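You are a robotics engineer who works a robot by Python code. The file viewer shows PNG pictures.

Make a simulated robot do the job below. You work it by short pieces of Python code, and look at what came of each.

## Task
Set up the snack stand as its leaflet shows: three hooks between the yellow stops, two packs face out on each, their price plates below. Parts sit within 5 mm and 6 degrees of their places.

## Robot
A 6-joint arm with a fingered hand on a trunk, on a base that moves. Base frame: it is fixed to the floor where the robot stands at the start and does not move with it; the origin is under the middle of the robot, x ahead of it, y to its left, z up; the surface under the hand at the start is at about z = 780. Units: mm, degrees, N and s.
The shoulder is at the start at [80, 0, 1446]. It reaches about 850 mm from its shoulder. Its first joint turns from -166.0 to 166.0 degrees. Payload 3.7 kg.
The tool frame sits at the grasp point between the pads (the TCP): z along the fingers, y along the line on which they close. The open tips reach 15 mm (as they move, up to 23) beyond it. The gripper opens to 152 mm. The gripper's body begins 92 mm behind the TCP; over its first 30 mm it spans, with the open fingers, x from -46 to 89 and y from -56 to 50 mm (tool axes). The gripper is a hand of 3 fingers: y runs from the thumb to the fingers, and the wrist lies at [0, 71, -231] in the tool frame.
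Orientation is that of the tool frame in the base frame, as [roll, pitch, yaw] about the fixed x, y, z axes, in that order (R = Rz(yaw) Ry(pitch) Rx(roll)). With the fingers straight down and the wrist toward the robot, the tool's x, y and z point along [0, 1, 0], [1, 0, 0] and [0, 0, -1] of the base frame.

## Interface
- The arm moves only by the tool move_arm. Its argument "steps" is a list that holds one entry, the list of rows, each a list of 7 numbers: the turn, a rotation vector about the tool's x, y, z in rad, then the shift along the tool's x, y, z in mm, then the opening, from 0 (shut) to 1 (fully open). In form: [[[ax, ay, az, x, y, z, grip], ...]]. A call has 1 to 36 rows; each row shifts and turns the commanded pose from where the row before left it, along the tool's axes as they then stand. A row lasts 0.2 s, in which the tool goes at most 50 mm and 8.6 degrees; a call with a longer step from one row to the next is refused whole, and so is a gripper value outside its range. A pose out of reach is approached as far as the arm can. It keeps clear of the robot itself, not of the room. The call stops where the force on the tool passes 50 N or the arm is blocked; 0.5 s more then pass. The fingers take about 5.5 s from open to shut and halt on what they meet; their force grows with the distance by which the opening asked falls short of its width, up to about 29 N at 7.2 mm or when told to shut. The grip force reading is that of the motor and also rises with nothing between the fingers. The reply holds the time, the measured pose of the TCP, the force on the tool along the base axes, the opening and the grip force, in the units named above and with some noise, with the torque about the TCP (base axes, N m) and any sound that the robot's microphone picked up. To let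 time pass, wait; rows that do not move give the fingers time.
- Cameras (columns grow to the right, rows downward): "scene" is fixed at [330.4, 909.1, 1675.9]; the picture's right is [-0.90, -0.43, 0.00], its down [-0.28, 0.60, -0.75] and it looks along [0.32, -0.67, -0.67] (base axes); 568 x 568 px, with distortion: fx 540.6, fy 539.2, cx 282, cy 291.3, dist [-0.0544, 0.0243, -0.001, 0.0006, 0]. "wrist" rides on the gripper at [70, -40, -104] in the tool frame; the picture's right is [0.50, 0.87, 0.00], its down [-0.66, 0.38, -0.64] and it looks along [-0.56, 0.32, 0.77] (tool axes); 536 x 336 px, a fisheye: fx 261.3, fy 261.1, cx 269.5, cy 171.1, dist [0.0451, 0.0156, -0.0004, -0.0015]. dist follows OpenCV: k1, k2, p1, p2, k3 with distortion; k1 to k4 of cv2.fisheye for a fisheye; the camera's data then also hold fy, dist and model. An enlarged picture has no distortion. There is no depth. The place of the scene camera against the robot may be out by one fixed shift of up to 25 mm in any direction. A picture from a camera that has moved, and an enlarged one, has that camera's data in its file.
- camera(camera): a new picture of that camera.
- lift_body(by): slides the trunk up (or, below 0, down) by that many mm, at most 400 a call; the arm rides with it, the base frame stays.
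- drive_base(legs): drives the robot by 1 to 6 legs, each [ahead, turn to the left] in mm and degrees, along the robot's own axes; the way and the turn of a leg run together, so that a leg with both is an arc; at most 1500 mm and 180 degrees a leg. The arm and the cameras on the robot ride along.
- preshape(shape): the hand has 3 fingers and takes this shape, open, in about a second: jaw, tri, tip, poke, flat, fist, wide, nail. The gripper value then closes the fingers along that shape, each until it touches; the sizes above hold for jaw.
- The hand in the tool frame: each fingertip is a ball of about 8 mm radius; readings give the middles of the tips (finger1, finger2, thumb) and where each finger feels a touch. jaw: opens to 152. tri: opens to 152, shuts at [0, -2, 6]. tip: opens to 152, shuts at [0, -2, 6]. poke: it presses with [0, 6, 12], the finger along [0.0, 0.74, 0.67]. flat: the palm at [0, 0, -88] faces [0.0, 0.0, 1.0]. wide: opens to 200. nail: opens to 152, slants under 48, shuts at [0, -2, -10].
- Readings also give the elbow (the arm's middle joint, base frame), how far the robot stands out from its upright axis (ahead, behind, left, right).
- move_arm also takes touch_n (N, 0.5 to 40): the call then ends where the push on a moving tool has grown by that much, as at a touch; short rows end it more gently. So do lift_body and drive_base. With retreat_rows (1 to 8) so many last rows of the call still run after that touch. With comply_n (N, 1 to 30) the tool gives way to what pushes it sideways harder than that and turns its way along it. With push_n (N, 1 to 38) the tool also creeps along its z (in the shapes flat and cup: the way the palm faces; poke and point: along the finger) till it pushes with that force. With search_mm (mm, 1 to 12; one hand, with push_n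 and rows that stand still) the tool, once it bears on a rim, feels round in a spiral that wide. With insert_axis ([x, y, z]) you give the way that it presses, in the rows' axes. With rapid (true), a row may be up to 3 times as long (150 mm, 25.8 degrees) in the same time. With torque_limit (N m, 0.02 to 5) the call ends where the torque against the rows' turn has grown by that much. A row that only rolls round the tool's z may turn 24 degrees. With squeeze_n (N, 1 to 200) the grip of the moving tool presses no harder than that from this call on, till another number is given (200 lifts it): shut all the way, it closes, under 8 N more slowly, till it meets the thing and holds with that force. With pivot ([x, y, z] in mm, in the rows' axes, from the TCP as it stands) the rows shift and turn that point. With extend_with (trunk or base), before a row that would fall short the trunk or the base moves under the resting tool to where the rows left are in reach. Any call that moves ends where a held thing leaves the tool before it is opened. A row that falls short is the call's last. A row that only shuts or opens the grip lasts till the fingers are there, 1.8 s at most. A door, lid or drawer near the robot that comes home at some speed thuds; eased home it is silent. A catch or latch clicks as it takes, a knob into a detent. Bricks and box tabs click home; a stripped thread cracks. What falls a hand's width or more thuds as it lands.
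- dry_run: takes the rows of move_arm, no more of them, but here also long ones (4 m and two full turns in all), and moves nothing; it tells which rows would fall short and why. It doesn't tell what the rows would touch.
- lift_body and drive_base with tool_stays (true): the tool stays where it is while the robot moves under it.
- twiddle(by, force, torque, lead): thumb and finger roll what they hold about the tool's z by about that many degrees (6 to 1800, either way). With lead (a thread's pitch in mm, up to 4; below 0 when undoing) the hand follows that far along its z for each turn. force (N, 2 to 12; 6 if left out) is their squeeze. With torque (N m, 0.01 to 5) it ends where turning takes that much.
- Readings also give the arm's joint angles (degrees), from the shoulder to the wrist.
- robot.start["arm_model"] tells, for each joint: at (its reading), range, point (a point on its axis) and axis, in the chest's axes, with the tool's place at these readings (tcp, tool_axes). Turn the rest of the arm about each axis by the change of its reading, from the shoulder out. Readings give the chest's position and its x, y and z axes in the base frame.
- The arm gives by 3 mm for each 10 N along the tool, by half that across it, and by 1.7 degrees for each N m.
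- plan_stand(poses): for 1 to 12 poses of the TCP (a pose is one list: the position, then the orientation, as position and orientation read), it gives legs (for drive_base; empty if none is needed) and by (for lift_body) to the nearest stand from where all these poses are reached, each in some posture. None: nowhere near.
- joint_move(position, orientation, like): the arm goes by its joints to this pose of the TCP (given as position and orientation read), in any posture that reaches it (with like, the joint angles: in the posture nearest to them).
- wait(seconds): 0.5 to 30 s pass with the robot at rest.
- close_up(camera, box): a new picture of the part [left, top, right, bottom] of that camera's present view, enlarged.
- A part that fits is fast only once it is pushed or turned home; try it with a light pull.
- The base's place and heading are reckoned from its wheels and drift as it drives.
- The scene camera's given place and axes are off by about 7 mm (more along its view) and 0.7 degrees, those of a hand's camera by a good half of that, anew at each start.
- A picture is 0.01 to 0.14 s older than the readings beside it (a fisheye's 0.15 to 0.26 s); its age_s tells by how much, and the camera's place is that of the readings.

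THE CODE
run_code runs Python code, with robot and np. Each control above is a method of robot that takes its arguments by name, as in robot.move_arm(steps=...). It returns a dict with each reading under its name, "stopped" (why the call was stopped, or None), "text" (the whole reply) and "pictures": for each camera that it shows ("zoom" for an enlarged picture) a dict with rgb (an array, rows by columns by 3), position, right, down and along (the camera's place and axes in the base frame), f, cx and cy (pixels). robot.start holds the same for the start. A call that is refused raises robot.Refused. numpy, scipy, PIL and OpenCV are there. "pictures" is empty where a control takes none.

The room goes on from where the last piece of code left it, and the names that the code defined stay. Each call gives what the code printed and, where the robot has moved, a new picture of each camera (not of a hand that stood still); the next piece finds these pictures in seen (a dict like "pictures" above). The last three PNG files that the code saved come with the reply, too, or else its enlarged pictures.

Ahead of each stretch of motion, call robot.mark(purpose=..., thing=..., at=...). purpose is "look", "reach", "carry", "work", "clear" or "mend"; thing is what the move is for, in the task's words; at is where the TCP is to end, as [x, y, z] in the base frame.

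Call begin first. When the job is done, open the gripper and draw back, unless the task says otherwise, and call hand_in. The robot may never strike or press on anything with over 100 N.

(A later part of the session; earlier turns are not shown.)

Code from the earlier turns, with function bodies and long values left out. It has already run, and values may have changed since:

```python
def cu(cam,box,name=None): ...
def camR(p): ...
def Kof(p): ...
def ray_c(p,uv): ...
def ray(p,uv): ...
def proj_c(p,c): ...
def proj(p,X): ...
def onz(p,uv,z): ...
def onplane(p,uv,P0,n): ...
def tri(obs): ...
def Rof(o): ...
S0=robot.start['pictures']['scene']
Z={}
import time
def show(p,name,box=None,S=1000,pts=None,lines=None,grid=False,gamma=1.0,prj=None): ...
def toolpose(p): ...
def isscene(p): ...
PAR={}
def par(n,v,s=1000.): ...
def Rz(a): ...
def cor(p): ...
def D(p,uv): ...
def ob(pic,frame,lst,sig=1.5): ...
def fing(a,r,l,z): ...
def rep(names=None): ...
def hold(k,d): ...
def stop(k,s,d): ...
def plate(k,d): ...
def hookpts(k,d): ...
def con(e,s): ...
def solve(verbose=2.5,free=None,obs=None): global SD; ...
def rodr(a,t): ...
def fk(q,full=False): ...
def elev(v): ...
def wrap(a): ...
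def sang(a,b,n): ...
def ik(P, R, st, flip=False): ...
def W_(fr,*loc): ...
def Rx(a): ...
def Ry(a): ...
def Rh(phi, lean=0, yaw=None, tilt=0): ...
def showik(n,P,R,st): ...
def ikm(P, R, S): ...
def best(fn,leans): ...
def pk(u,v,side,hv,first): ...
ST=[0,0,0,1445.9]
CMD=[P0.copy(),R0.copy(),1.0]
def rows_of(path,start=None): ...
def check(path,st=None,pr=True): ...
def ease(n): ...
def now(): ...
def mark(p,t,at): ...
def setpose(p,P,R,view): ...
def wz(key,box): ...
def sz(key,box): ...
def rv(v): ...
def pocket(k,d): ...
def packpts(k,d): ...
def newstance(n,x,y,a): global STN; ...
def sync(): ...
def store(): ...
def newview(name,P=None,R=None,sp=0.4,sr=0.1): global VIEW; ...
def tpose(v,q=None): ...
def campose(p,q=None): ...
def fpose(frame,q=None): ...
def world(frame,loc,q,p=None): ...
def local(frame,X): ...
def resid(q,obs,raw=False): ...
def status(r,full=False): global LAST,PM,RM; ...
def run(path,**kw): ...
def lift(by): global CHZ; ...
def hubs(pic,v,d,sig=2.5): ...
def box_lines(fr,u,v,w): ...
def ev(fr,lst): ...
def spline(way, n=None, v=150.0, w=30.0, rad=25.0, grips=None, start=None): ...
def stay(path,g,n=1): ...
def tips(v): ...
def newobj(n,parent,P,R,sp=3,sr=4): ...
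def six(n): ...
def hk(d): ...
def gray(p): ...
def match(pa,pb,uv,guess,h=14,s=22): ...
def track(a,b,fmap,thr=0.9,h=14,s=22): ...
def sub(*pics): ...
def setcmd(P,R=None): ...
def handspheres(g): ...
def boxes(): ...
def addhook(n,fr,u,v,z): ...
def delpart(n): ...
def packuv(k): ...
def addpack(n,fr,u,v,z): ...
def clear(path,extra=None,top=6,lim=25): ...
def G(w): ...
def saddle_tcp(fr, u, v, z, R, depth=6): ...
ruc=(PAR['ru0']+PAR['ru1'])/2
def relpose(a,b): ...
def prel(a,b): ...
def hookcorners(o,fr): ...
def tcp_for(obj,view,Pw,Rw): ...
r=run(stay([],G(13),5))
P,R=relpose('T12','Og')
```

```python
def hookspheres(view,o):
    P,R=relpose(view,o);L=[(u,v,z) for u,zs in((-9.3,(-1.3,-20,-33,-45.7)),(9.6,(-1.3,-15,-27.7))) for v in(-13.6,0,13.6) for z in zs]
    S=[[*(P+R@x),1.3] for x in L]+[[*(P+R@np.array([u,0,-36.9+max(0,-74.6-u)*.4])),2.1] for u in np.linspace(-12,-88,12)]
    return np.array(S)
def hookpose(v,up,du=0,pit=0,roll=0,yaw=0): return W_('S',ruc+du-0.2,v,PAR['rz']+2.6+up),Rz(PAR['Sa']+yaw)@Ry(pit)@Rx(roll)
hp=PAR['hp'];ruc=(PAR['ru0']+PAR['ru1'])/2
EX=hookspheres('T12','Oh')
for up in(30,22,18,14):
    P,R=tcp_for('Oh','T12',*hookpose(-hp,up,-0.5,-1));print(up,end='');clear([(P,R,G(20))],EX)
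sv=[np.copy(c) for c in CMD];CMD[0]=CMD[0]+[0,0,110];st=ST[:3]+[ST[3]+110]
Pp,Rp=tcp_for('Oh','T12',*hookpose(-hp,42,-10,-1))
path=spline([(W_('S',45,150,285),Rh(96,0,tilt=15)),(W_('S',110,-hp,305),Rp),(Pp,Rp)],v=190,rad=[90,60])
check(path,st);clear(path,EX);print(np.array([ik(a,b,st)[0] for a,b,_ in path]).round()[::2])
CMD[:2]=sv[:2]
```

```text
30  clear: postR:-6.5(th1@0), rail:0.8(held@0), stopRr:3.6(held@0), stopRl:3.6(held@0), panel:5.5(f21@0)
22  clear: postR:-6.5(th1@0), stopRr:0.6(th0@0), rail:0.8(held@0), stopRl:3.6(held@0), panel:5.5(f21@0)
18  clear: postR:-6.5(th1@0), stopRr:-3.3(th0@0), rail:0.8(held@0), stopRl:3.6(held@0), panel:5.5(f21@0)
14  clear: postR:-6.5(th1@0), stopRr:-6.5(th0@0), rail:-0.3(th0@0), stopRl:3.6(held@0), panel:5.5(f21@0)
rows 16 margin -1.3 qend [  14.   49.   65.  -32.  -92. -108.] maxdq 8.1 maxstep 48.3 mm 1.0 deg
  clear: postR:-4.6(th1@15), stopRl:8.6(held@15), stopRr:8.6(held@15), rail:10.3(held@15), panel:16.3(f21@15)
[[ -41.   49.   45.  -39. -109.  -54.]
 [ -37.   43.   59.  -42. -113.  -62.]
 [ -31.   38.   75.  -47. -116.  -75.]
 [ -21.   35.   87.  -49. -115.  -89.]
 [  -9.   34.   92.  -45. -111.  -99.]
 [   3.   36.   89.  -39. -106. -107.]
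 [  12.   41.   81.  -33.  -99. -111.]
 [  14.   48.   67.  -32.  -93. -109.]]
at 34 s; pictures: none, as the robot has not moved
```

```python
for v in (hp,0):
  for up in(30,20):
    P,R=tcp_for('Oh','T12',*hookpose(v,up,-0.5,-1));print(up,end='');clear([(P,R,G(20))],EX)
  for by in (40,70):
    sv=[np.copy(c) for c in CMD];CMD[0]=CMD[0]+[0,0,by];st=ST[:3]+[ST[3]+by]
    Pp,Rp=tcp_for('Oh','T12',*hookpose(v,42,-10,-1))
    path=spline([(W_('S',40,v+20,290),Rh(96,0,tilt=22)),(W_('S',110,v-6,303),Rh(96,0,tilt=16)),(Pp,Rp)],v=150,rad=[90,40])
    print(v,by);check(path,st);clear(path,EX);showik('end',P,R,st)
    CMD[:2]=sv[:2]
```

```text
30  clear: rail:0.8(held@0), stopLr:3.6(held@0), stopLl:3.6(held@0), panel:5.5(f21@0)
20  clear: stopLr:-1.3(th0@0), rail:0.8(held@0), stopLl:3.6(held@0), panel:5.5(f21@0)
129.99333795828466 40
rows 15 margin -5.7 qend [ -13.   58.   60.  -41. -110.  -91.] maxdq 8.2 maxstep 35.5 mm 2.4 deg
  clear: stopLr:8.6(held@14), stopLl:8.6(held@14), rail:10.3(held@14), panel:16.3(f21@14), krail:24.2(held@0)
  end      [ 879.  206. 1059.] [ -13.   59.   55.  -40. -106.  -87.] 569 margin 9
129.99333795828466 70
rows 14 margin -3.4 qend [ -13.   56.   59.  -40. -107.  -88.] maxdq 8.6 maxstep 36.2 mm 2.5 deg
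  clear: stopLr:8.6(held@13), stopLl:8.6(held@13), rail:10.3(held@13), panel:16.3(f21@13)
  end      [ 879.  206. 1059.] [ -13.   57.   52.  -39. -102.  -84.] 574 margin 12
30  clear: rail:0.8(held@0), stopMr:3.6(held@0), stopMl:3.6(held@0), panel:5.5(f21@0)
20  clear: stopMr:-1.3(th0@0), rail:0.8(held@0), stopMl:3.6(held@0), panel:5.5(f21@0)
0 40
rows 18 margin -3.8 qend [   0.   53.   72.  -38. -108. -104.] maxdq 8.7 maxstep 38.4 mm 2.4 deg
  clear: stopMl:8.6(held@17), stopMr:8.6(held@17), rail:10.3(held@17), panel:16.3(f21@17), krail:24.2(held@0)
  end      [ 890.   76. 1059.] [   0.   53.   67.  -37. -104. -101.] 544 margin 11
0 70
rows 18 margin -2.3 qend [   0.   51.   70.  -37. -104. -102.] maxdq 8.5 maxstep 37.5 mm 2.3 deg
  clear: stopMl:8.6(held@17), stopMr:8.6(held@17), rail:10.3(held@17), panel:16.3(f21@17)
  end      [ 890.   76. 1059.] [   0.   51.   65.  -37. -100.  -98.] 549 margin 14
at 34 s; pictures: none, as the robot has not moved
```

```python
Pp,Rp=tcp_for('Oh','T12',*hookpose(hp,42,-10,-1))
mark('carry','first hook',Pp)
r=lift(110)
newview('T13',sp=1.5)
show(wz('w13a',[170,0,420,270]),'a.png',gamma=0.8)
def sbox(X,s=95):
    c=proj(cor(S0),X)[0];l=int(np.clip(c[0]-s/2,0,568-s));t=int(np.clip(c[1]-s/2,0,568-s));return [l,t,l+s,t+s]
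show(sz('hand13',sbox(CMD[0])),'b.png',gamma=0.6)
path=spline([(W_('S',50,hp+30,285),Rh(96,0,tilt=24)),(W_('S',115,hp-6,303),Rh(96,0,tilt=16)),(Pp,Rp)],v=150,rad=[90,40])
check(path);clear(path,EX)
```

```text
time_s: 35.4 | position: [703.0, 399.3, 988.1] | orientation: [179.3, 12.6, -169.4] | force: [0.2, 0.3, -0.6] | wrist_torque: [0.02, -0.01, 0.04] | grip_width: 22.1 | grasp_force: 9.9 | fingertips: [[14.9, 9.1, 5.6], [-15.9, 10.1, 5.7], [-0.4, -14.7, 5.7]] | touch: [[11.3, 8.5, 6.0], [-12.0, 11.2, 4.1], [-2.4, -8.7, 0.5]] | joint angles: [-41.2, 49.8, 0.0, 41.5, -38.3, -107.3, -51.7] | trunk travel left (down, up): [-797.0, 43.0]
  cmd [702.9  398.89 989.86] fk err [ 0.4   1.46 -2.07] [ 0.22 -0.3   0.08] read err [ 0.1   0.41 -1.76] [ 0.17 -0.33 -0.29]
rows 13 margin 0.9 qend [ -13.   54.   55.  -39. -102.  -84.] maxdq 8.3 maxstep 36.3 mm 3.0 deg
  clear: stopLr:8.6(held@12), stopLl:8.6(held@12), rail:10.3(held@12), panel:16.3(f21@12)
at 35 s; pictures: scene, wrist, a.png, b.png
```

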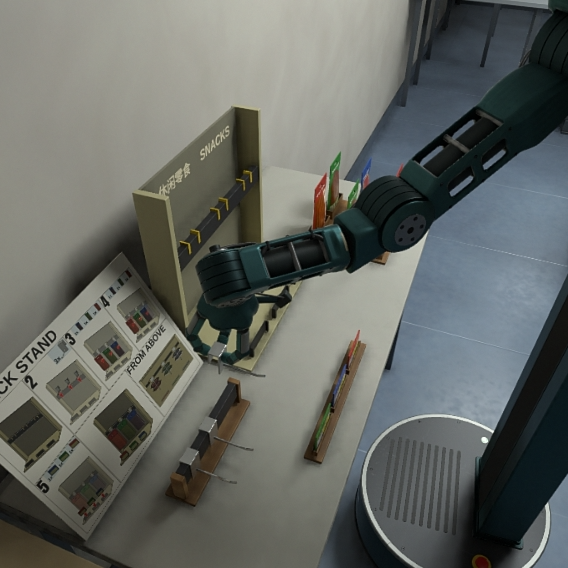

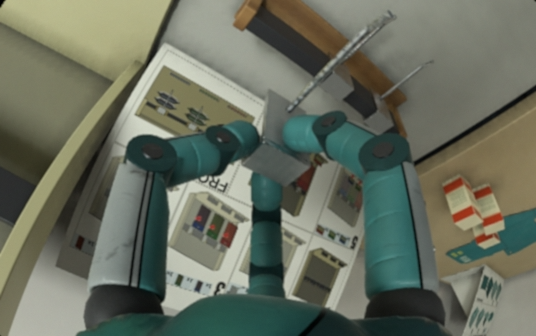

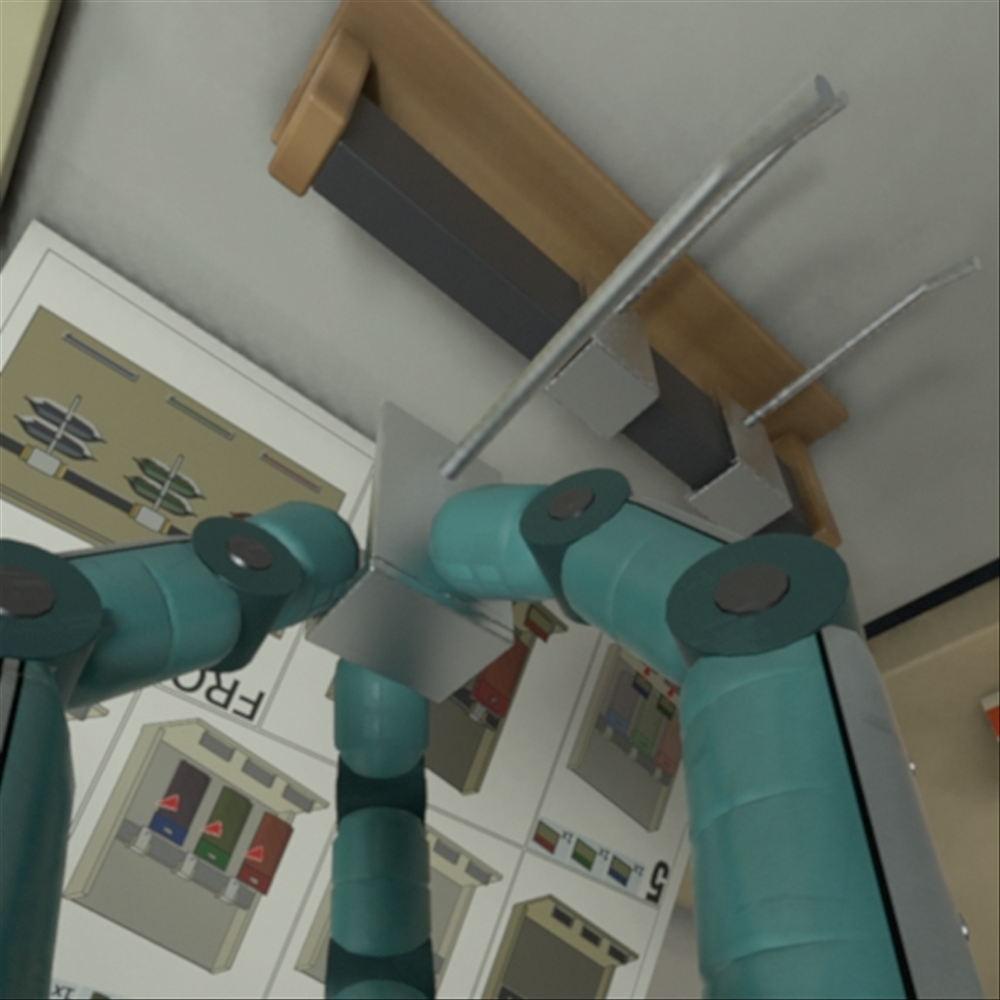

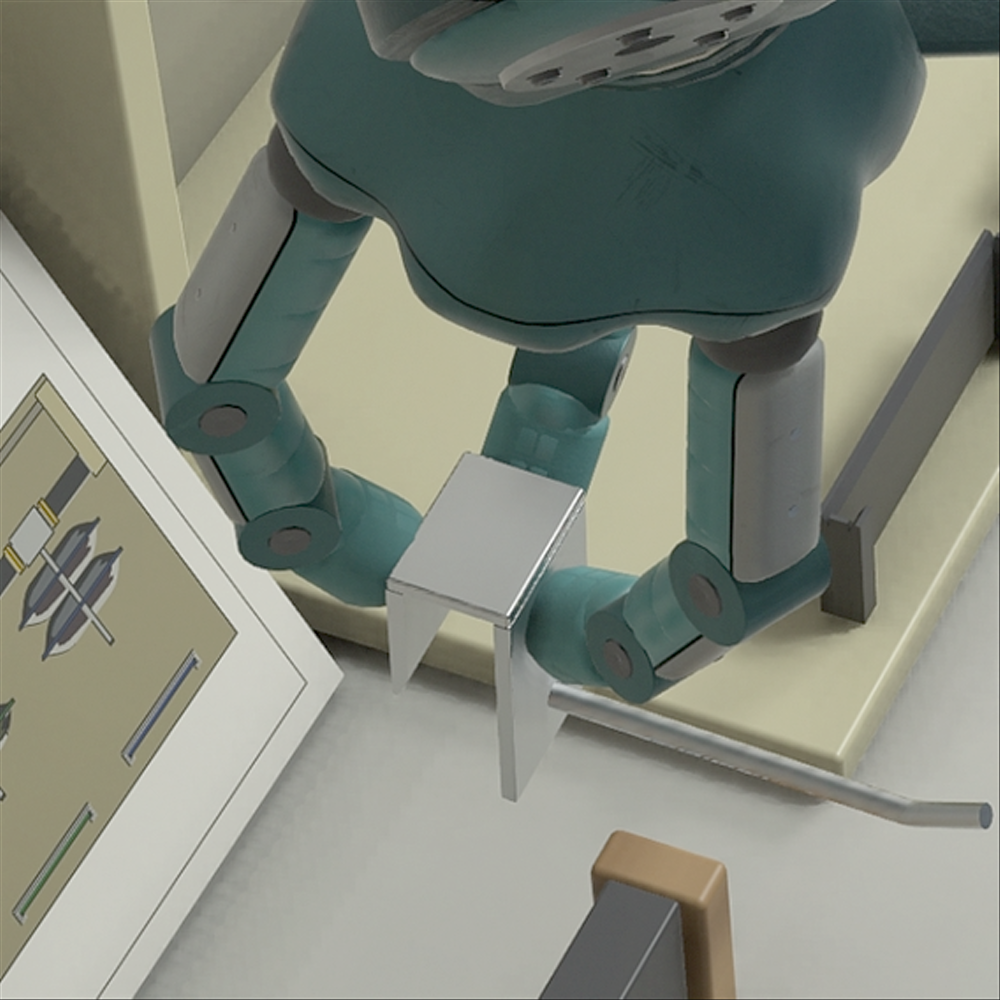

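```python
ob('w13a','K',hookpts('k2',dict(RB=(547,390),LB=(607,439),LF=(659,396),RF=(593,340)))+hookpts('k1',dict(RB=(688,503),RF=(741,461),LF=(793,508),root=(747,421),tip=(977,264))),2.5)
ob('w13a','K',[('(-krd,-kpi,krz)',(341,141)),('(krd,-kpi,krz)',(309,186)),('(-Kd,Kw,Kt)',(848,421))],3)
P,R=relpose('T12','Oh');newobj('Oi','T13',P,R,5,10)
ob('w13a','Oi',hk(dict(RB=(305,638),RF=(373,566),LF=(513,646),LB=(437,705),root=(447,471),bend=(731,168),tip=(824,86),RD=(387,402))),2.5)
ob('hand13','Oi',hk(dict(RB=(466,450),RF=(585,491),LB=(387,579),LF=(509,619),root=(553,694),bend=(913,811),tip=(986,816),LD=(516,802))),2)
solve(free=six('Oi')+six('T13'),obs=sub('w13a','hand13'));rep(six('Oi')+six('T13'));prel('K','Oi');print(local('Oi',tips('T13')))
Pp,Rp=tcp_for('Oi','T13',*hookpose(hp,42,-10,-1));EX=hookspheres('T13','Oi')
path=spline([(W_('S',45,hp+50,270),Rh(96,0,tilt=25)),(W_('S',115,hp-6,303),Rh(96,0,tilt=16)),(Pp,Rp)],v=130,rad=[90,40])
clear(path,EX);r=run(path)
newview('T14',sp=1.5)
show(wz('w14a',[150,0,420,270]),'a.png',gamma=0.7)
show(sz('hand14',sbox(CMD[0]+[-25,0,-20])),'b.png',gamma=0.6)
```

```text
rms 1.8643388134137273
Oi_x=-0.92(0.22); Oi_y=-0.68(0.25); Oi_z=1.13(0.35); Oi_a=2.37(0.39); Oi_b=-1.74(0.24); Oi_c=1.37(0.21); T13_x=-0.73(0.25); T13_y=0.87(0.31); T13_z=-1.13(0.44); T13_a=-0.01(0.09); T13_b=-0.00(0.08); T13_c=0.02(0.09)
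Oi in K [ -0.57 -62.41 211.64] rpy [-0.9  -2.78  1.4 ]
[[-14.45   1.82 -10.41]
 [ 15.76   5.19  -5.37]
 [  2.58 -20.7   -8.68]]
  clear: stopLr:8.6(held@14), stopLl:8.6(held@14), rail:10.3(held@14), panel:13.5(f21@14)
rows 15 margin 1.8 qend [ -14.   57.   47.  -41. -102.  -81.] maxdq 8.4 maxstep 31.0 mm 2.7 deg
time_s: 38.9 | position: [868.7, 205.3, 1078.2] | orientation: [178.3, 10.8, -171.2] | force: [-0.4, 0.2, -1.3] | wrist_torque: [-0.02, -0.02, -0.04] | grip_width: 23.9 | grasp_force: 9.7 | fingertips: [[14.9, 9.1, 5.6], [-18.0, 10.6, 4.1], [-0.1, -12.8, 2.4]] | touch: [[11.1, 8.8, 5.9], [-12.1, 10.7, 3.8], [-2.6, -7.8, -2.8]] | joint angles: [-14.0, 56.4, 0.0, 47.7, -40.6, -101.8, -80.9] | trunk travel left (down, up): [-797.0, 43.0]
  cmd [ 869.96  205.75 1080.41] fk err [-0.69  0.28 -2.44] [ 0.05 -0.2  -0.12] read err [-1.26 -0.45 -2.21] [ 0.09 -0.24 -0.53]
at 39 s; pictures: scene, wrist, a.png, b.png
```

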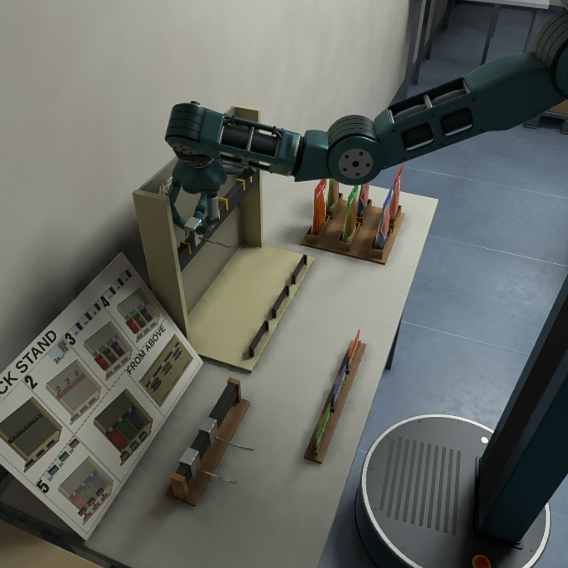

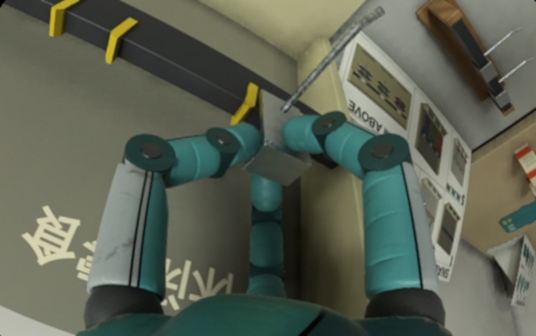

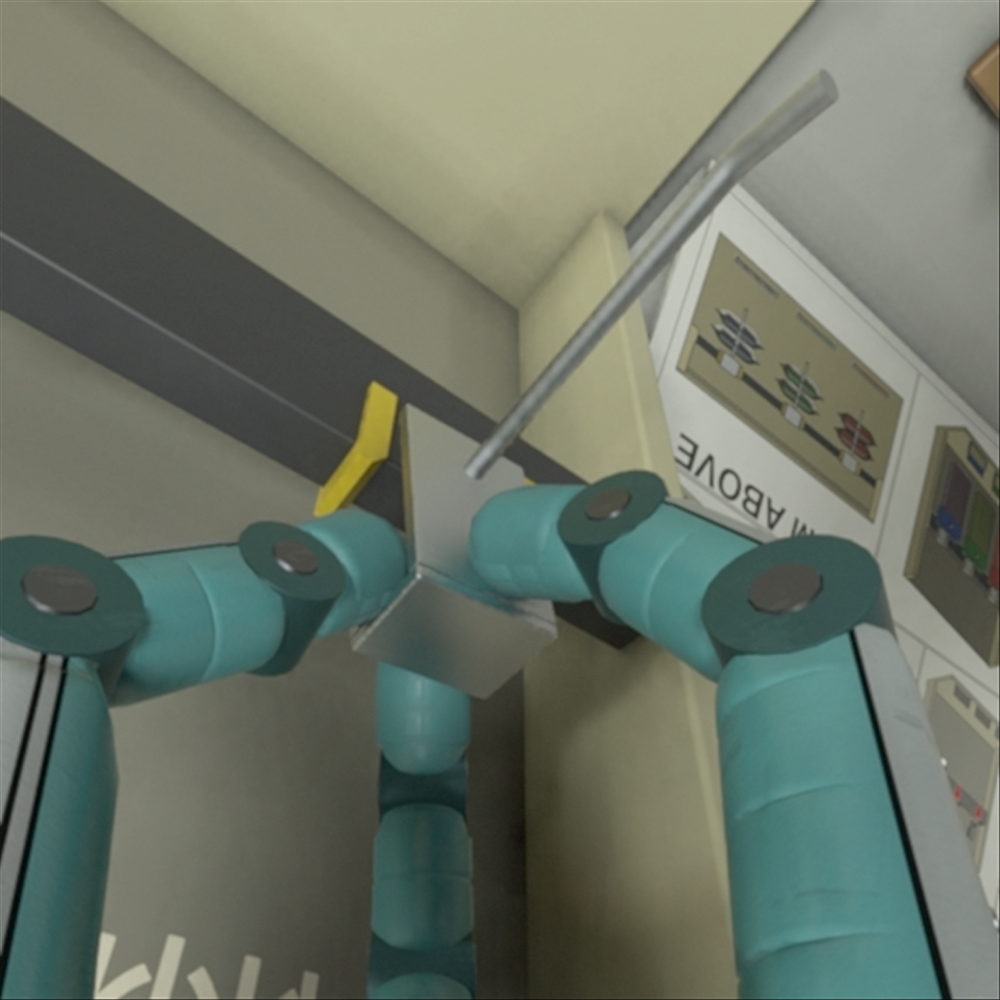

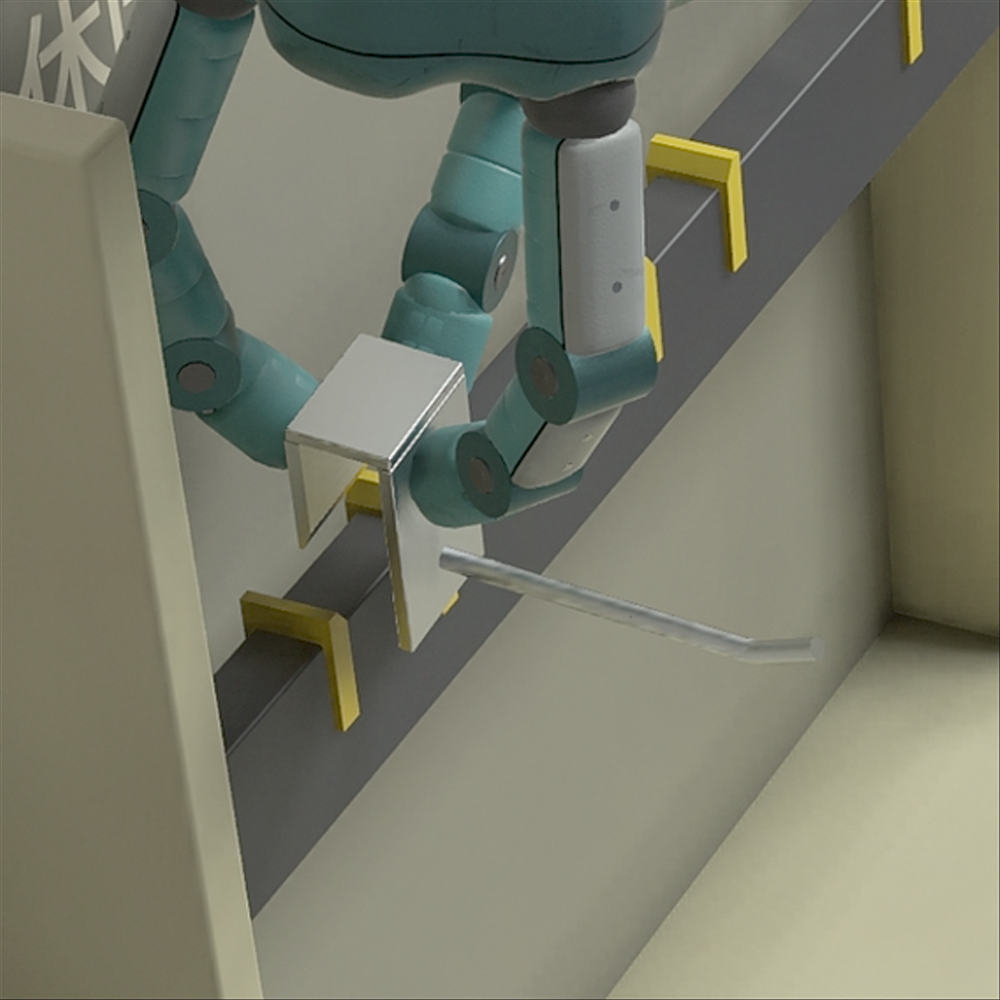

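```python
SN=dict.fromkeys(['BI','BO','TFO','TBO','TBI','TFI'])
def stoppts(): return np.vstack([ev('S',stop(k,s,SN)) for k in 'LMR' for s in(1,-1)])
show(cor(wz('w14b',[40,0,150,75])),'a.png',gamma=0.7,pts=stoppts());show(cor(wz('w14c',[205,60,295,150])),'b.png',gamma=0.7,pts=stoppts())
```

```text
at 39 s; pictures: a.png, b.png
```

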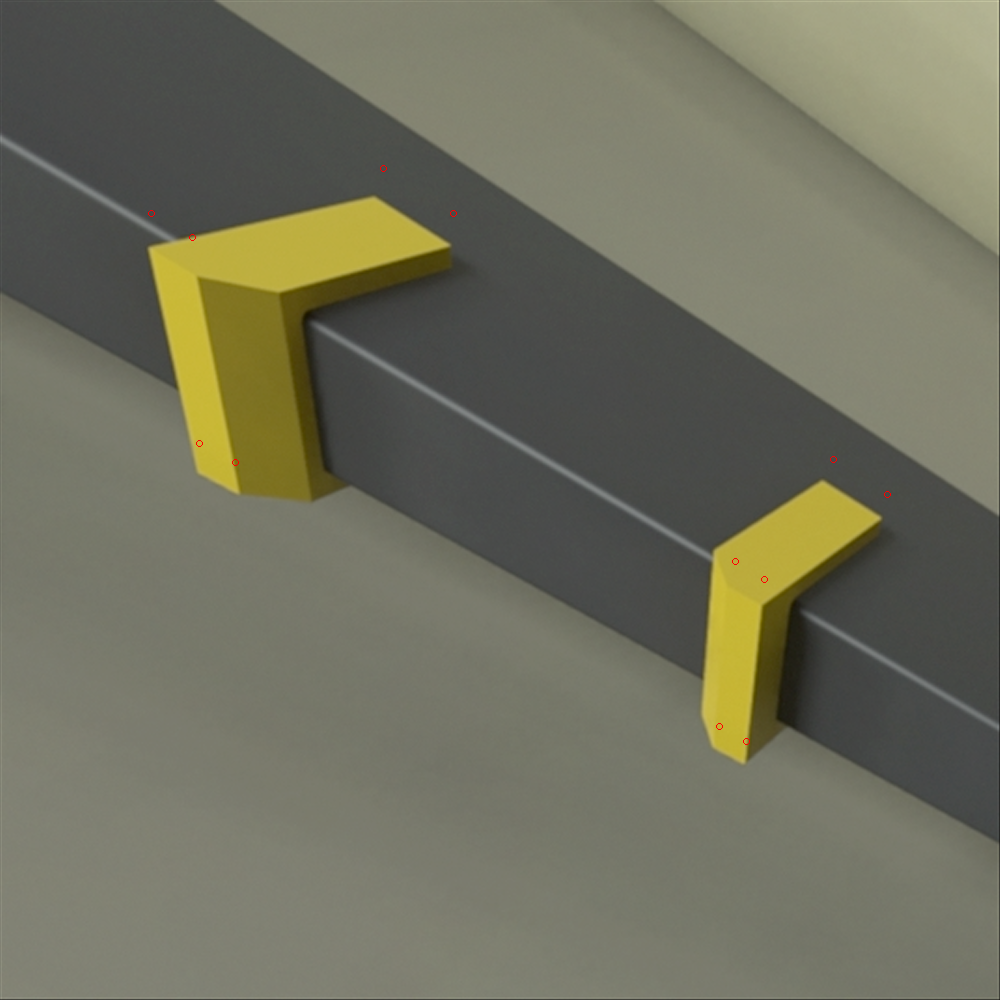

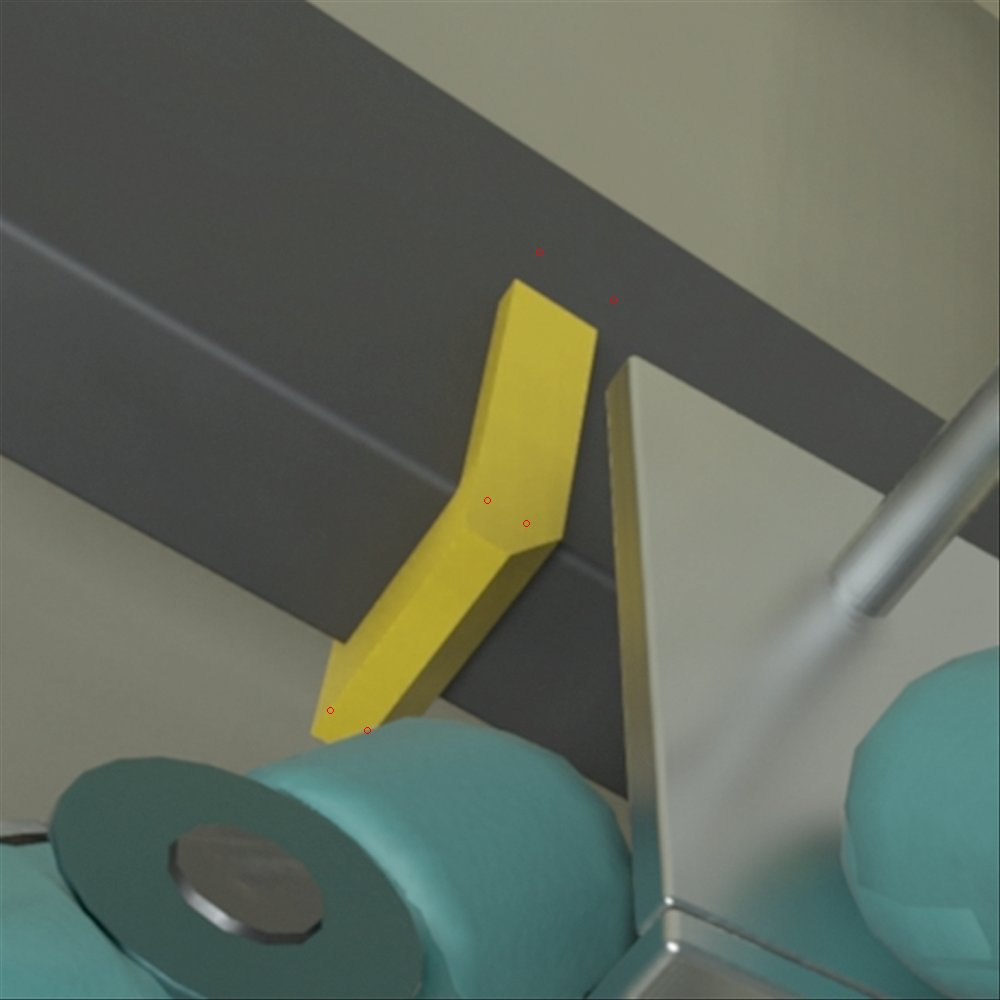

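```python
ob('w14b','S',stop('M',-1,dict(TFO=(149,247),TFI=(198,276),TBO=(198,472),TBI=(240,494),BO=(375,196),BI=(451,245)))+stop('M',1,dict(BI=(822,480),BO=(882,517),TFO=(762,604),TFI=(726,585),TBO=(746,764),TBI=(713,747)))+[('(ru0,-sv,rz)',(305,314)),('(ru1,-sv,rz)',(326,470)),('(ru0,svo,rz)',(793,604)),('(ru1,svo,rz)',(778,720))],3)
ob('w14c','S',stop('L',-1,dict(BO=(516,278),BI=(598,330),TFO=(464,527),TFI=(511,555),TBO=(311,734)))+[('(ru1,hp-svo,rz)',(347,643))],3)
ob('w14a','S',[('(ru1,pw,rz)',(621,650)),('(bu,pw,tb)',(517,309))],3)
P,R=relpose('T13','Oi');newobj('Oj','T14',P,R,5,10)
ob('w14a','Oj',hk(dict(RB=(352,649),RF=(419,577),LF=(555,635),LB=(483,700),root=(472,471),bend=(727,171),tip=(828,84),RD=(408,404))),2.5)
ob('w14c','Oj',hk(dict(RF=(675,945),RD=(633,354))),4)
ob('hand14','Oj',hk(dict(RB=(361,332),RF=(464,363),LB=(285,428),LF=(389,461),root=(445,558),bend=(746,650),tip=(817,650),LD=(413,652))),2)
t=time.time();solve(3);sync();print(time.time()-t);rep(six('Oj')+six('T14')+['B1x','B1y','B1a','B1z','zt','wpx','wpy','wpz','wrx','wry','wrz','Sx','Sy','Sa','ru0','ru1','rz','hp','su','sub','sv','svt','bu','pw']);prel('S','Oj');print(local('Oj',tips('T14')))
```

```text
rms 1.522182636414383
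   w0e (hu0,hp-hw,tb+hh) [862. 477.] [-5.66 -1.66]
   s_k2 (kf-pgl,k3,pgz1) [838. 541.] [6.15 0.02]
   w14a (kf-pgl,0,pgz1-kz) [727. 171.] [ 7.09 -5.95]
   hand14 (kf-pgl,0,pgz1-kz) [746. 650.] [6.4  1.54]
14.900137424468994
Oj_x=0.21(0.31); Oj_y=1.30(0.22); Oj_z=0.21(0.84); Oj_a=-6.16(0.28); Oj_b=-2.68(0.21); Oj_c=0.07(0.23); T14_x=-1.69(0.64); T14_y=-0.67(0.60); T14_z=0.00(0.51); T14_a=0.14(0.08); T14_b=-0.03(0.09); T14_c=-0.08(0.07); B1x=220.55(0.74); B1y=18.12(0.88); B1a=10.04(0.08); B1z=-0.59(0.35); zt=779.58(0.93); wpx=1.35(0.23); wpy=0.86(0.21); wpz=-4.29(0.86); wrx=-0.14(0.05); wry=0.09(0.08); wrz=-0.02(0.08); Sx=731.12(0.68); Sy=69.76(0.62); Sa=4.86(0.11); ru0=153.13(0.49); ru1=167.32(0.51); rz=259.56(0.59); hp=130.21(0.28); su=150.46(0.45); sub=169.58(0.48); sv=17.10(0.10); svt=19.96(0.10); bu=205.80(0.91); pw=195.30(0.52)
Oj in S [148.29 131.31 303.71] rpy [-6.03 -3.71  0.1 ]
[[-15.14   1.64  -9.8 ]
 [ 17.14   4.87  -3.94]
 [  1.04 -19.55  -7.83]]
at 39 s; pictures: none, as the robot has not moved
```

```python
hp=PAR['hp'];ruc=(PAR['ru0']+PAR['ru1'])/2
def hookpose(v,up,du=0,pit=0,roll=0,yaw=0): return W_('S',ruc+du-0.2+31*np.sin(np.radians(pit)),v,PAR['rz']+2.6+up),Rz(PAR['Sa']+yaw)@Ry(pit)@Rx(roll)
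def aim(o,view,Pw,Rw):
    P,R=tcp_for(o,view,Pw,Rw); return P-[PAR[view+'_x'],PAR[view+'_y'],PAR[view+'_z']],rv([PAR[view+'_a'],PAR[view+'_b'],PAR[view+'_c']]).T@R
EX=hookspheres('T14','Oj')
w=[aim('Oj','T14',*hookpose(hp+0.5,36,-0.5,-2.5,-1)),aim('Oj','T14',*hookpose(hp+0.5,20,0,-2.5,-1))]
path=spline(w,n=8,rad=6,w=150);clear(path,EX)
mark('carry','first hook',w[-1][0])
r=run(path,touch_n=6)
newview('T15',sp=1.5)
show(wz('w15a',[150,0,420,270]),'a.png',gamma=0.7)
show(sz('hand15',sbox(CMD[0]+[-25,0,-20])),'b.png',gamma=0.6)
```

```text
clear: stopLr:-3.4(th0@7), rail:-1.3(held@7), panel:2.5(f21@7), stopLl:3.0(held@6)
rows 8 margin 13.3 qend [-11.  59.  39. -35. -96. -78.] maxdq 2.0 maxstep 5.0 mm 1.8 deg
time_s: 41.0 | position: [878.2, 204.8, 1058.6] | orientation: [172.8, 9.8, -171.8] | force: [-0.9, -0.2, 1.2] | wrist_torque: [-0.05, 0.02, 0.02] | grip_width: 23.9 | grasp_force: 10.5 | fingertips: [[14.9, 9.1, 5.6], [-17.2, 10.8, 6.0], [-0.1, -12.8, 2.4]] | touch: [[10.5, 8.6, 5.7], [-12.1, 10.7, 3.9], [1.5, -12.1, 4.7]] | joint angles: [-11.5, 59.0, 0.0, 38.9, -34.3, -95.6, -78.5] | trunk travel left (down, up): [-797.0, 43.0]
  cmd [ 880.28  206.78 1058.17] fk err [-0.96  1.12 -0.56] [0.25 0.11 0.19] read err [-2.08 -1.98  0.43] [ 0.38 -0.06 -0.33]
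at 41 s; pictures: scene, wrist, a.png, b.png
```

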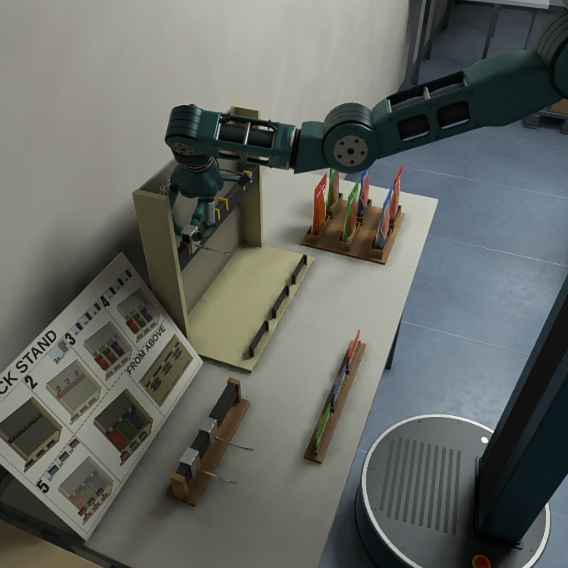

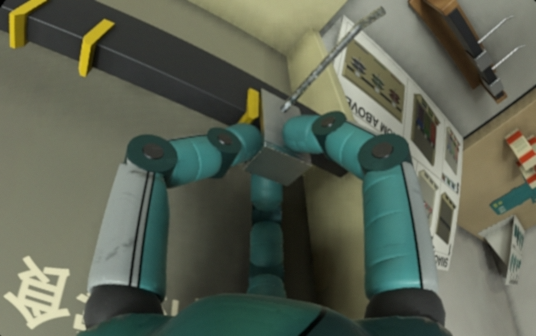

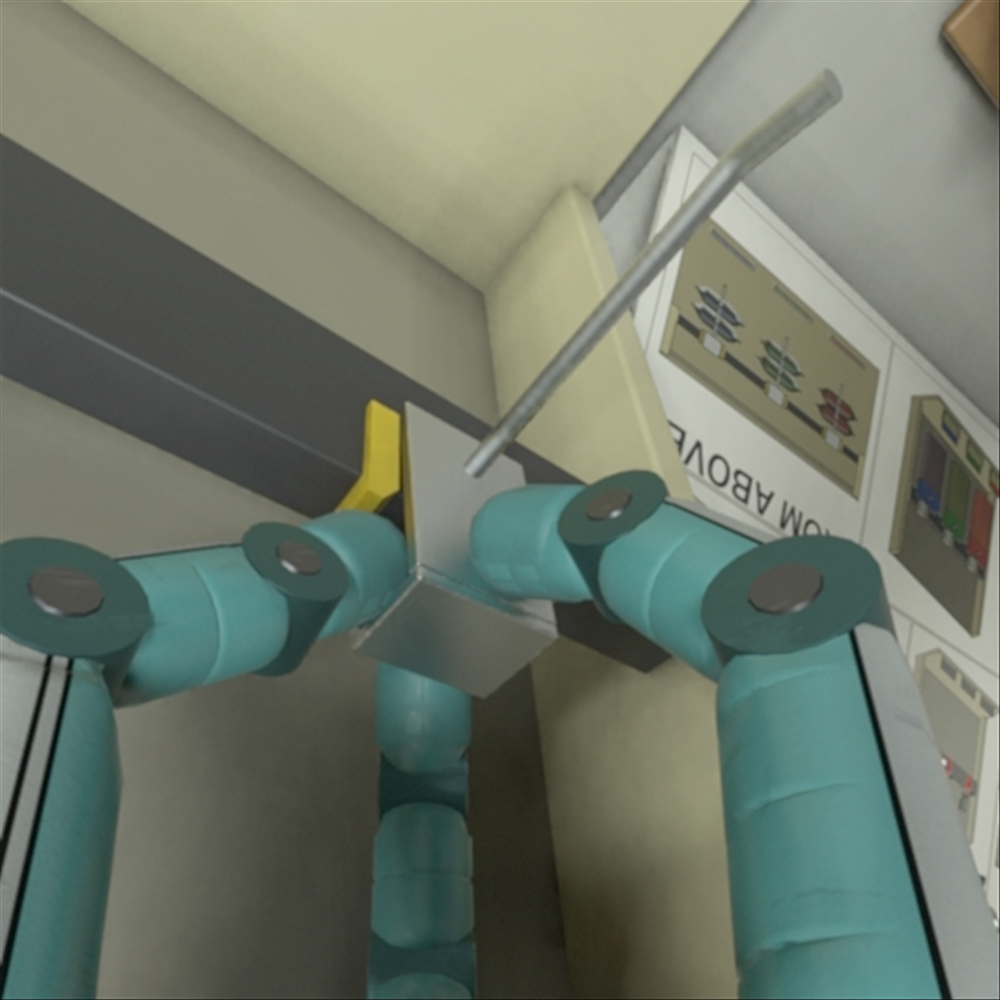

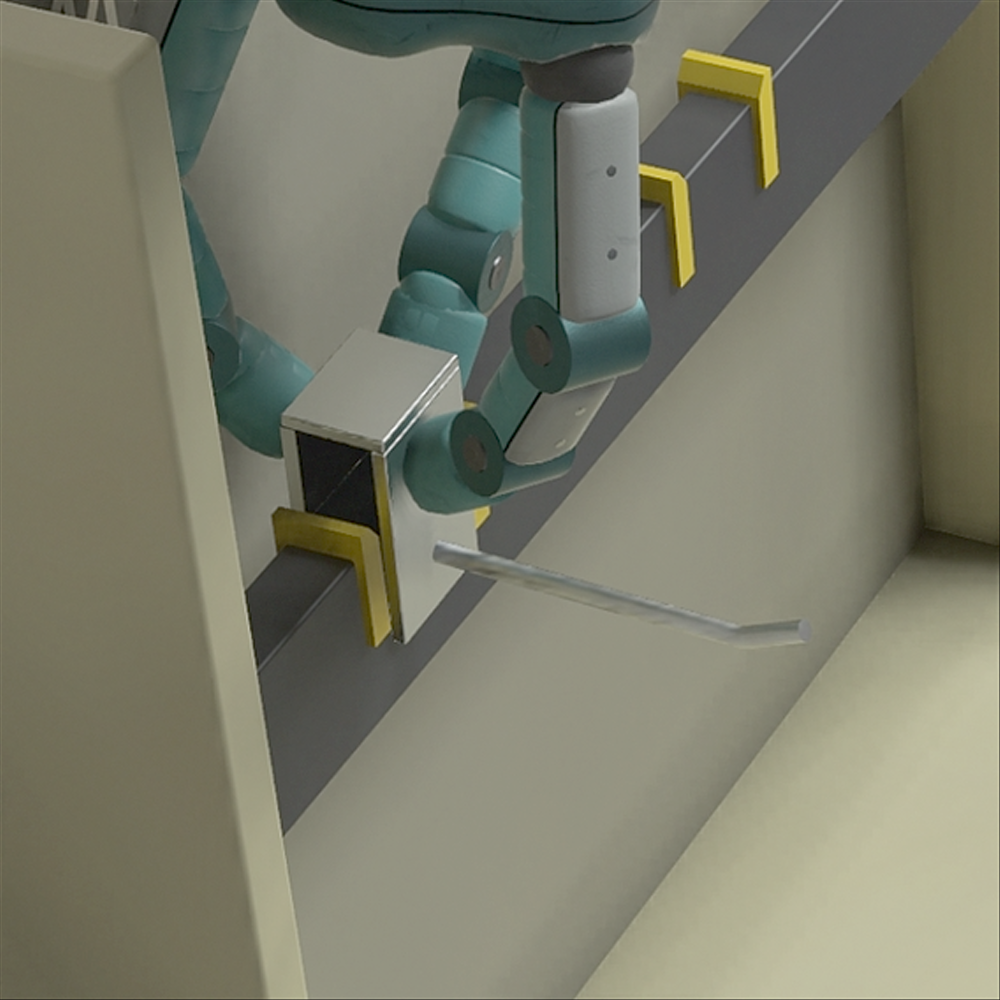

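```python
mark('clear','first hook',CMD[0]+[0,0,2])
r=run([(CMD[0]+[0,0,0.5],CMD[1],G(30)),(CMD[0]+[0,0,1.5],CMD[1],G(30)),(CMD[0]+[0,0,2],CMD[1],G(30))])
newview('T16',sp=1.5)
show(wz('w16a',[150,0,420,270]),'a.png',gamma=0.7)
show(sz('hand16',sbox(CMD[0]+[-25,0,-20])),'b.png',gamma=0.6)
XS=np.arange(300,421,20);YS=np.arange(120,301,30);ZS=np.arange(1280,1471,20)
S=np.array([[x,y,z] for x in XS for y in YS for z in ZS],float);sh=(len(XS),len(YS),len(ZS))
M=np.min([ikm(P,R,S) for P,R in [(W_('K',10,v,z),Rh(120,0,tilt=8)) for v in(0,70) for z in(70,125)]+[(W_('S',u,v,z),Rh(120,0,tilt=10)) for v in(0,-hp) for u,z in((170,262),(150,305))]],axis=0).reshape(sh)
print(YS)
for i,x in enumerate(XS): print(x,' '.join(f'{M[i,j].max():5.1f}@{ZS[M[i,j].argmax()]}' for j in range(len(YS))))
```

```text
rows 3 margin 19.0 qend [-11.  59.  39. -35. -96. -79.] maxdq 0.2 maxstep 1.0 mm 0.0 deg
time_s: 42.7 | position: [878.7, 206.7, 1059.8] | orientation: [172.8, 9.8, -171.8] | force: [-0.9, 1.2, 1.8] | wrist_torque: [0.02, 0.01, 0.01] | grip_width: 30.1 | grasp_force: 0.0 | fingertips: [[19.5, 11.1, 5.2], [-19.5, 11.2, 5.3], [0.4, -14.6, 3.2]] | touch: [-, -, [3.8, -15.4, 10.5]] | joint angles: [-11.6, 59.1, 0.0, 39.0, -34.3, -95.8, -78.5] | trunk travel left (down, up): [-797.0, 43.0]
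  cmd [ 880.28  206.78 1060.17] fk err [-1.    2.25 -1.09] [0.28 0.08 0.18] read err [-1.58 -0.08 -0.37] [ 0.38 -0.06 -0.33]
[120 150 180 210 240 270 300]
300  -3.8@1280   3.0@1280   6.8@1320   9.0@1340   7.6@1340   3.6@1320  -1.0@1280
320   0.4@1280   3.5@1320   6.7@1340   9.2@1380  11.5@1380   8.4@1360   4.1@1340
340   1.1@1300   4.1@1340   6.8@1360   9.4@1380  11.9@1420  11.4@1400   8.3@1380
360   0.9@1320   4.1@1360   7.0@1380   9.7@1400  12.2@1420  14.6@1440  11.1@1420
380   0.8@1340   3.6@1380   7.3@1400  10.3@1420  12.8@1440  15.6@1460  12.9@1440
400   0.9@1360   2.6@1380   6.7@1420  10.0@1440  12.5@1460  13.2@1460  13.6@1460
420   0.5@1380   2.9@1400   5.4@1420   8.5@1440  11.0@1460  10.8@1460  11.3@1460
at 43 s; pictures: scene, wrist, a.png, b.png
```

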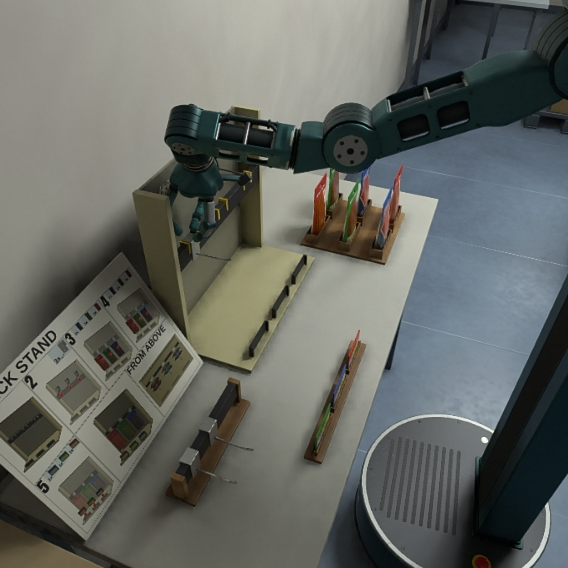

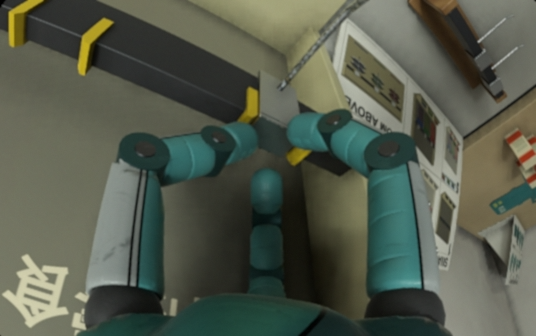

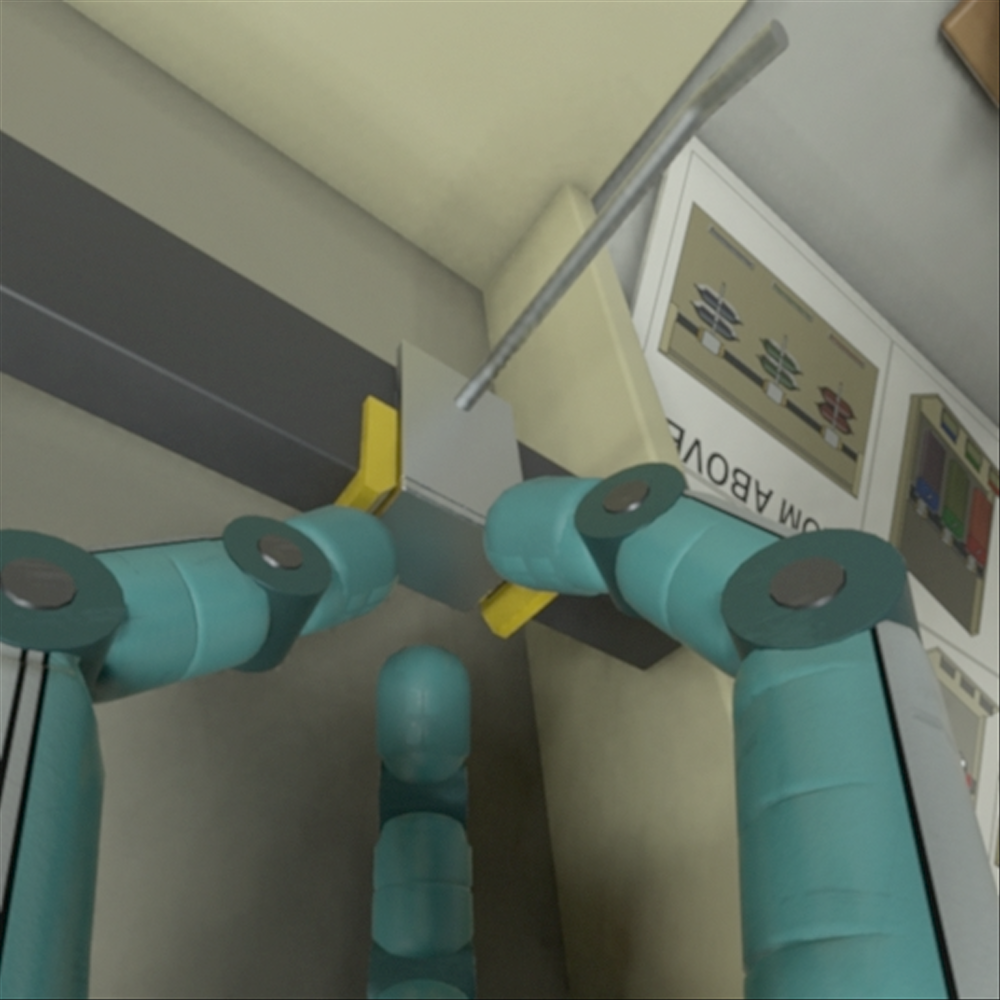

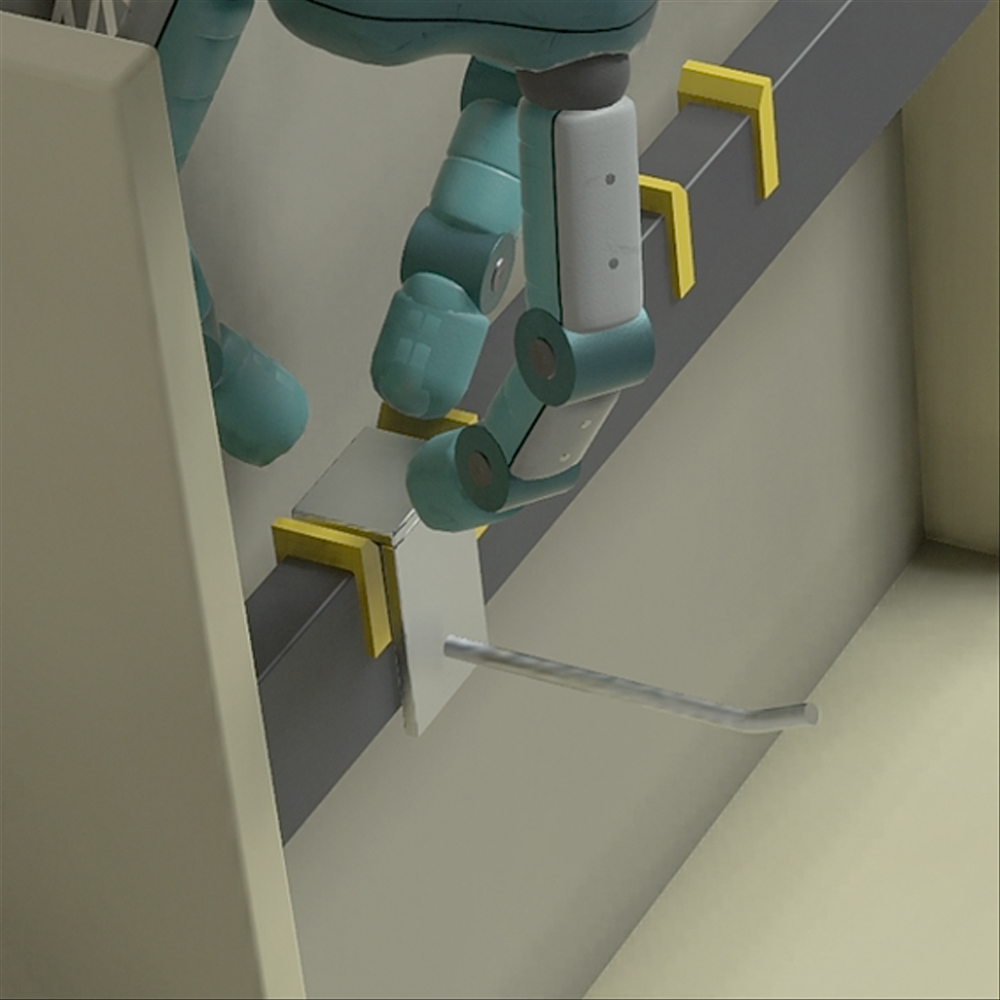

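```python
newobj('OL','S',[ruc,hp,PAR['rz']+2.6],np.eye(3),sp=[1,2,0.5],sr=[0.3,2,2])
ob('hand16','OL',hk(dict(RB=(365,426),LB=(291,513),LF=(394,540),root=(450,646),bend=(744,720),tip=(811,714),LD=(417,738))),2)
ob('w16a','OL',hk(dict(RF=(401,487),RD=(404,341),root=(463,403),bend=(688,114),tip=(781,32))),2.5)
ob('w16a','S',stop('L',-1,dict(BO=(368,395),BI=(397,412)))+stop('L',1,dict(TBO=(506,638)))+[('(ru1,pw,rz)',(646,670))],2.5)
solve(free=six('OL')+six('T16'),obs=sub('w16a','hand16'));rep(six('OL')+six('T16'));prel('S','OL')
addhook('HL','S',ruc,hp,PAR['rz']+2.6)
def predict(legs,st=None):
    x,y,a=(st or ST)[:3];out=[]
    for d,t in legs:
        for i in range(20):
            x+=d/20*np.cos(np.radians(a+t/40));y+=d/20*np.sin(np.radians(a+t/40));a+=t/20;out.append((x,y,a))
    return out
def moved(P,R,s0,s1):
    B=Rz(s1[2]-s0[2]);return B@(P-[s0[0],s0[1],0])+[s1[0],s1[1],0],B@R
legs=[[0,54],[160,0]];tr=predict(legs);print(tr[-1])
Rk=Rh(120,0,PAR['Ka'],tilt=8)
def flat_tcp(fr,u,v,z,R,depth=6.5): return W_(fr,u+10.4,v,z-depth-0.75)-R[:,2]*6
Pk=flat_tcp('K',0.2,PAR['k2'],PAR['kz'],Rk);Ppre=Pk+[0,0,38]
st2=[*tr[-1],ST[3]-45];showik('k2',Pk,Rk,st2);showik('k2pre',Ppre,Rk,st2);showik('k1',flat_tcp('K',0.2,PAR['k1'],PAR['kz'],Rk),Rk,st2)
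Pt,Rt=moved(Ppre+[0,0,45],Rk,tr[-1],ST);print(Pt)
path=spline([(CMD[0]+[-5,0,28],CMD[1]),(CMD[0]+[-50,-110,15],Rh(92,0,tilt=12)),(Pt,Rt)],v=170,rad=[22,70],grips=lambda s:G(30) if s<50 else G(46))
check(path);clear(path)
clear([(*moved(Pt,Rt,ST,s),G(46)) for s in [ST[:3]]+tr][::-1][:1])
sv=CMD[:2];CMD[:2]=[Pt,Rt];clear([(*moved(Pt,Rt,ST,s),G(46)) for s in tr],lim=60);CMD[:2]=sv
```

```text
rms 2.414028781263838
   hand16 (kf-pgl,0,pgz1-kz) [744. 720.] [5.06 1.48]
   w16a (kf-pgl,0,pgz1-kz) [688. 114.] [ 8.44 -4.25]
OL_x=0.05(0.22); OL_y=-1.04(0.29); OL_z=0.35(0.26); OL_a=-0.01(0.26); OL_b=0.19(0.26); OL_c=0.66(0.26); T16_x=-1.71(0.27); T16_y=-0.04(0.31); T16_z=0.18(0.48); T16_a=0.01(0.10); T16_b=0.00(0.10); T16_c=-0.01(0.10)
OL in S [160.27 129.17 262.51] rpy [-0.01  0.19  0.66]
(np.float64(290.5791164442939), np.float64(161.97692956394832), 64.04333181959583)
  k2       [707. 470. 851.] [ 21.  22.  73. -45. -94. -83.] 529 margin 20
  k2pre    [707. 470. 889.] [  21.   22.   81.  -45. -100.  -88.] 508 margin 15
  k1       [701. 539. 851.] [ 14.  32.  55. -44. -94. -73.] 568 margin 21
[ 713.97 -137.55  933.62]
rows 17 margin 5.8 qend [  21.   22.   81.  -45. -100.  -88.] maxdq 8.7 maxstep 37.5 mm 3.4 deg
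  clear: panel:-0.7(f21@0), stopLr:-0.1(th0@0), rail:4.5(th0@0), HL:5.9(f10@0), stopLl:10.2(f10@0), packC:23.3(th1@16)
  clear: 
  clear: packC:23.3(th1@0), HLtip:33.7(f22@12), packCbelly:44.3(th0@0), HLpeg:46.6(f22@12)
at 43 s; pictures: none, as the robot has not moved
```

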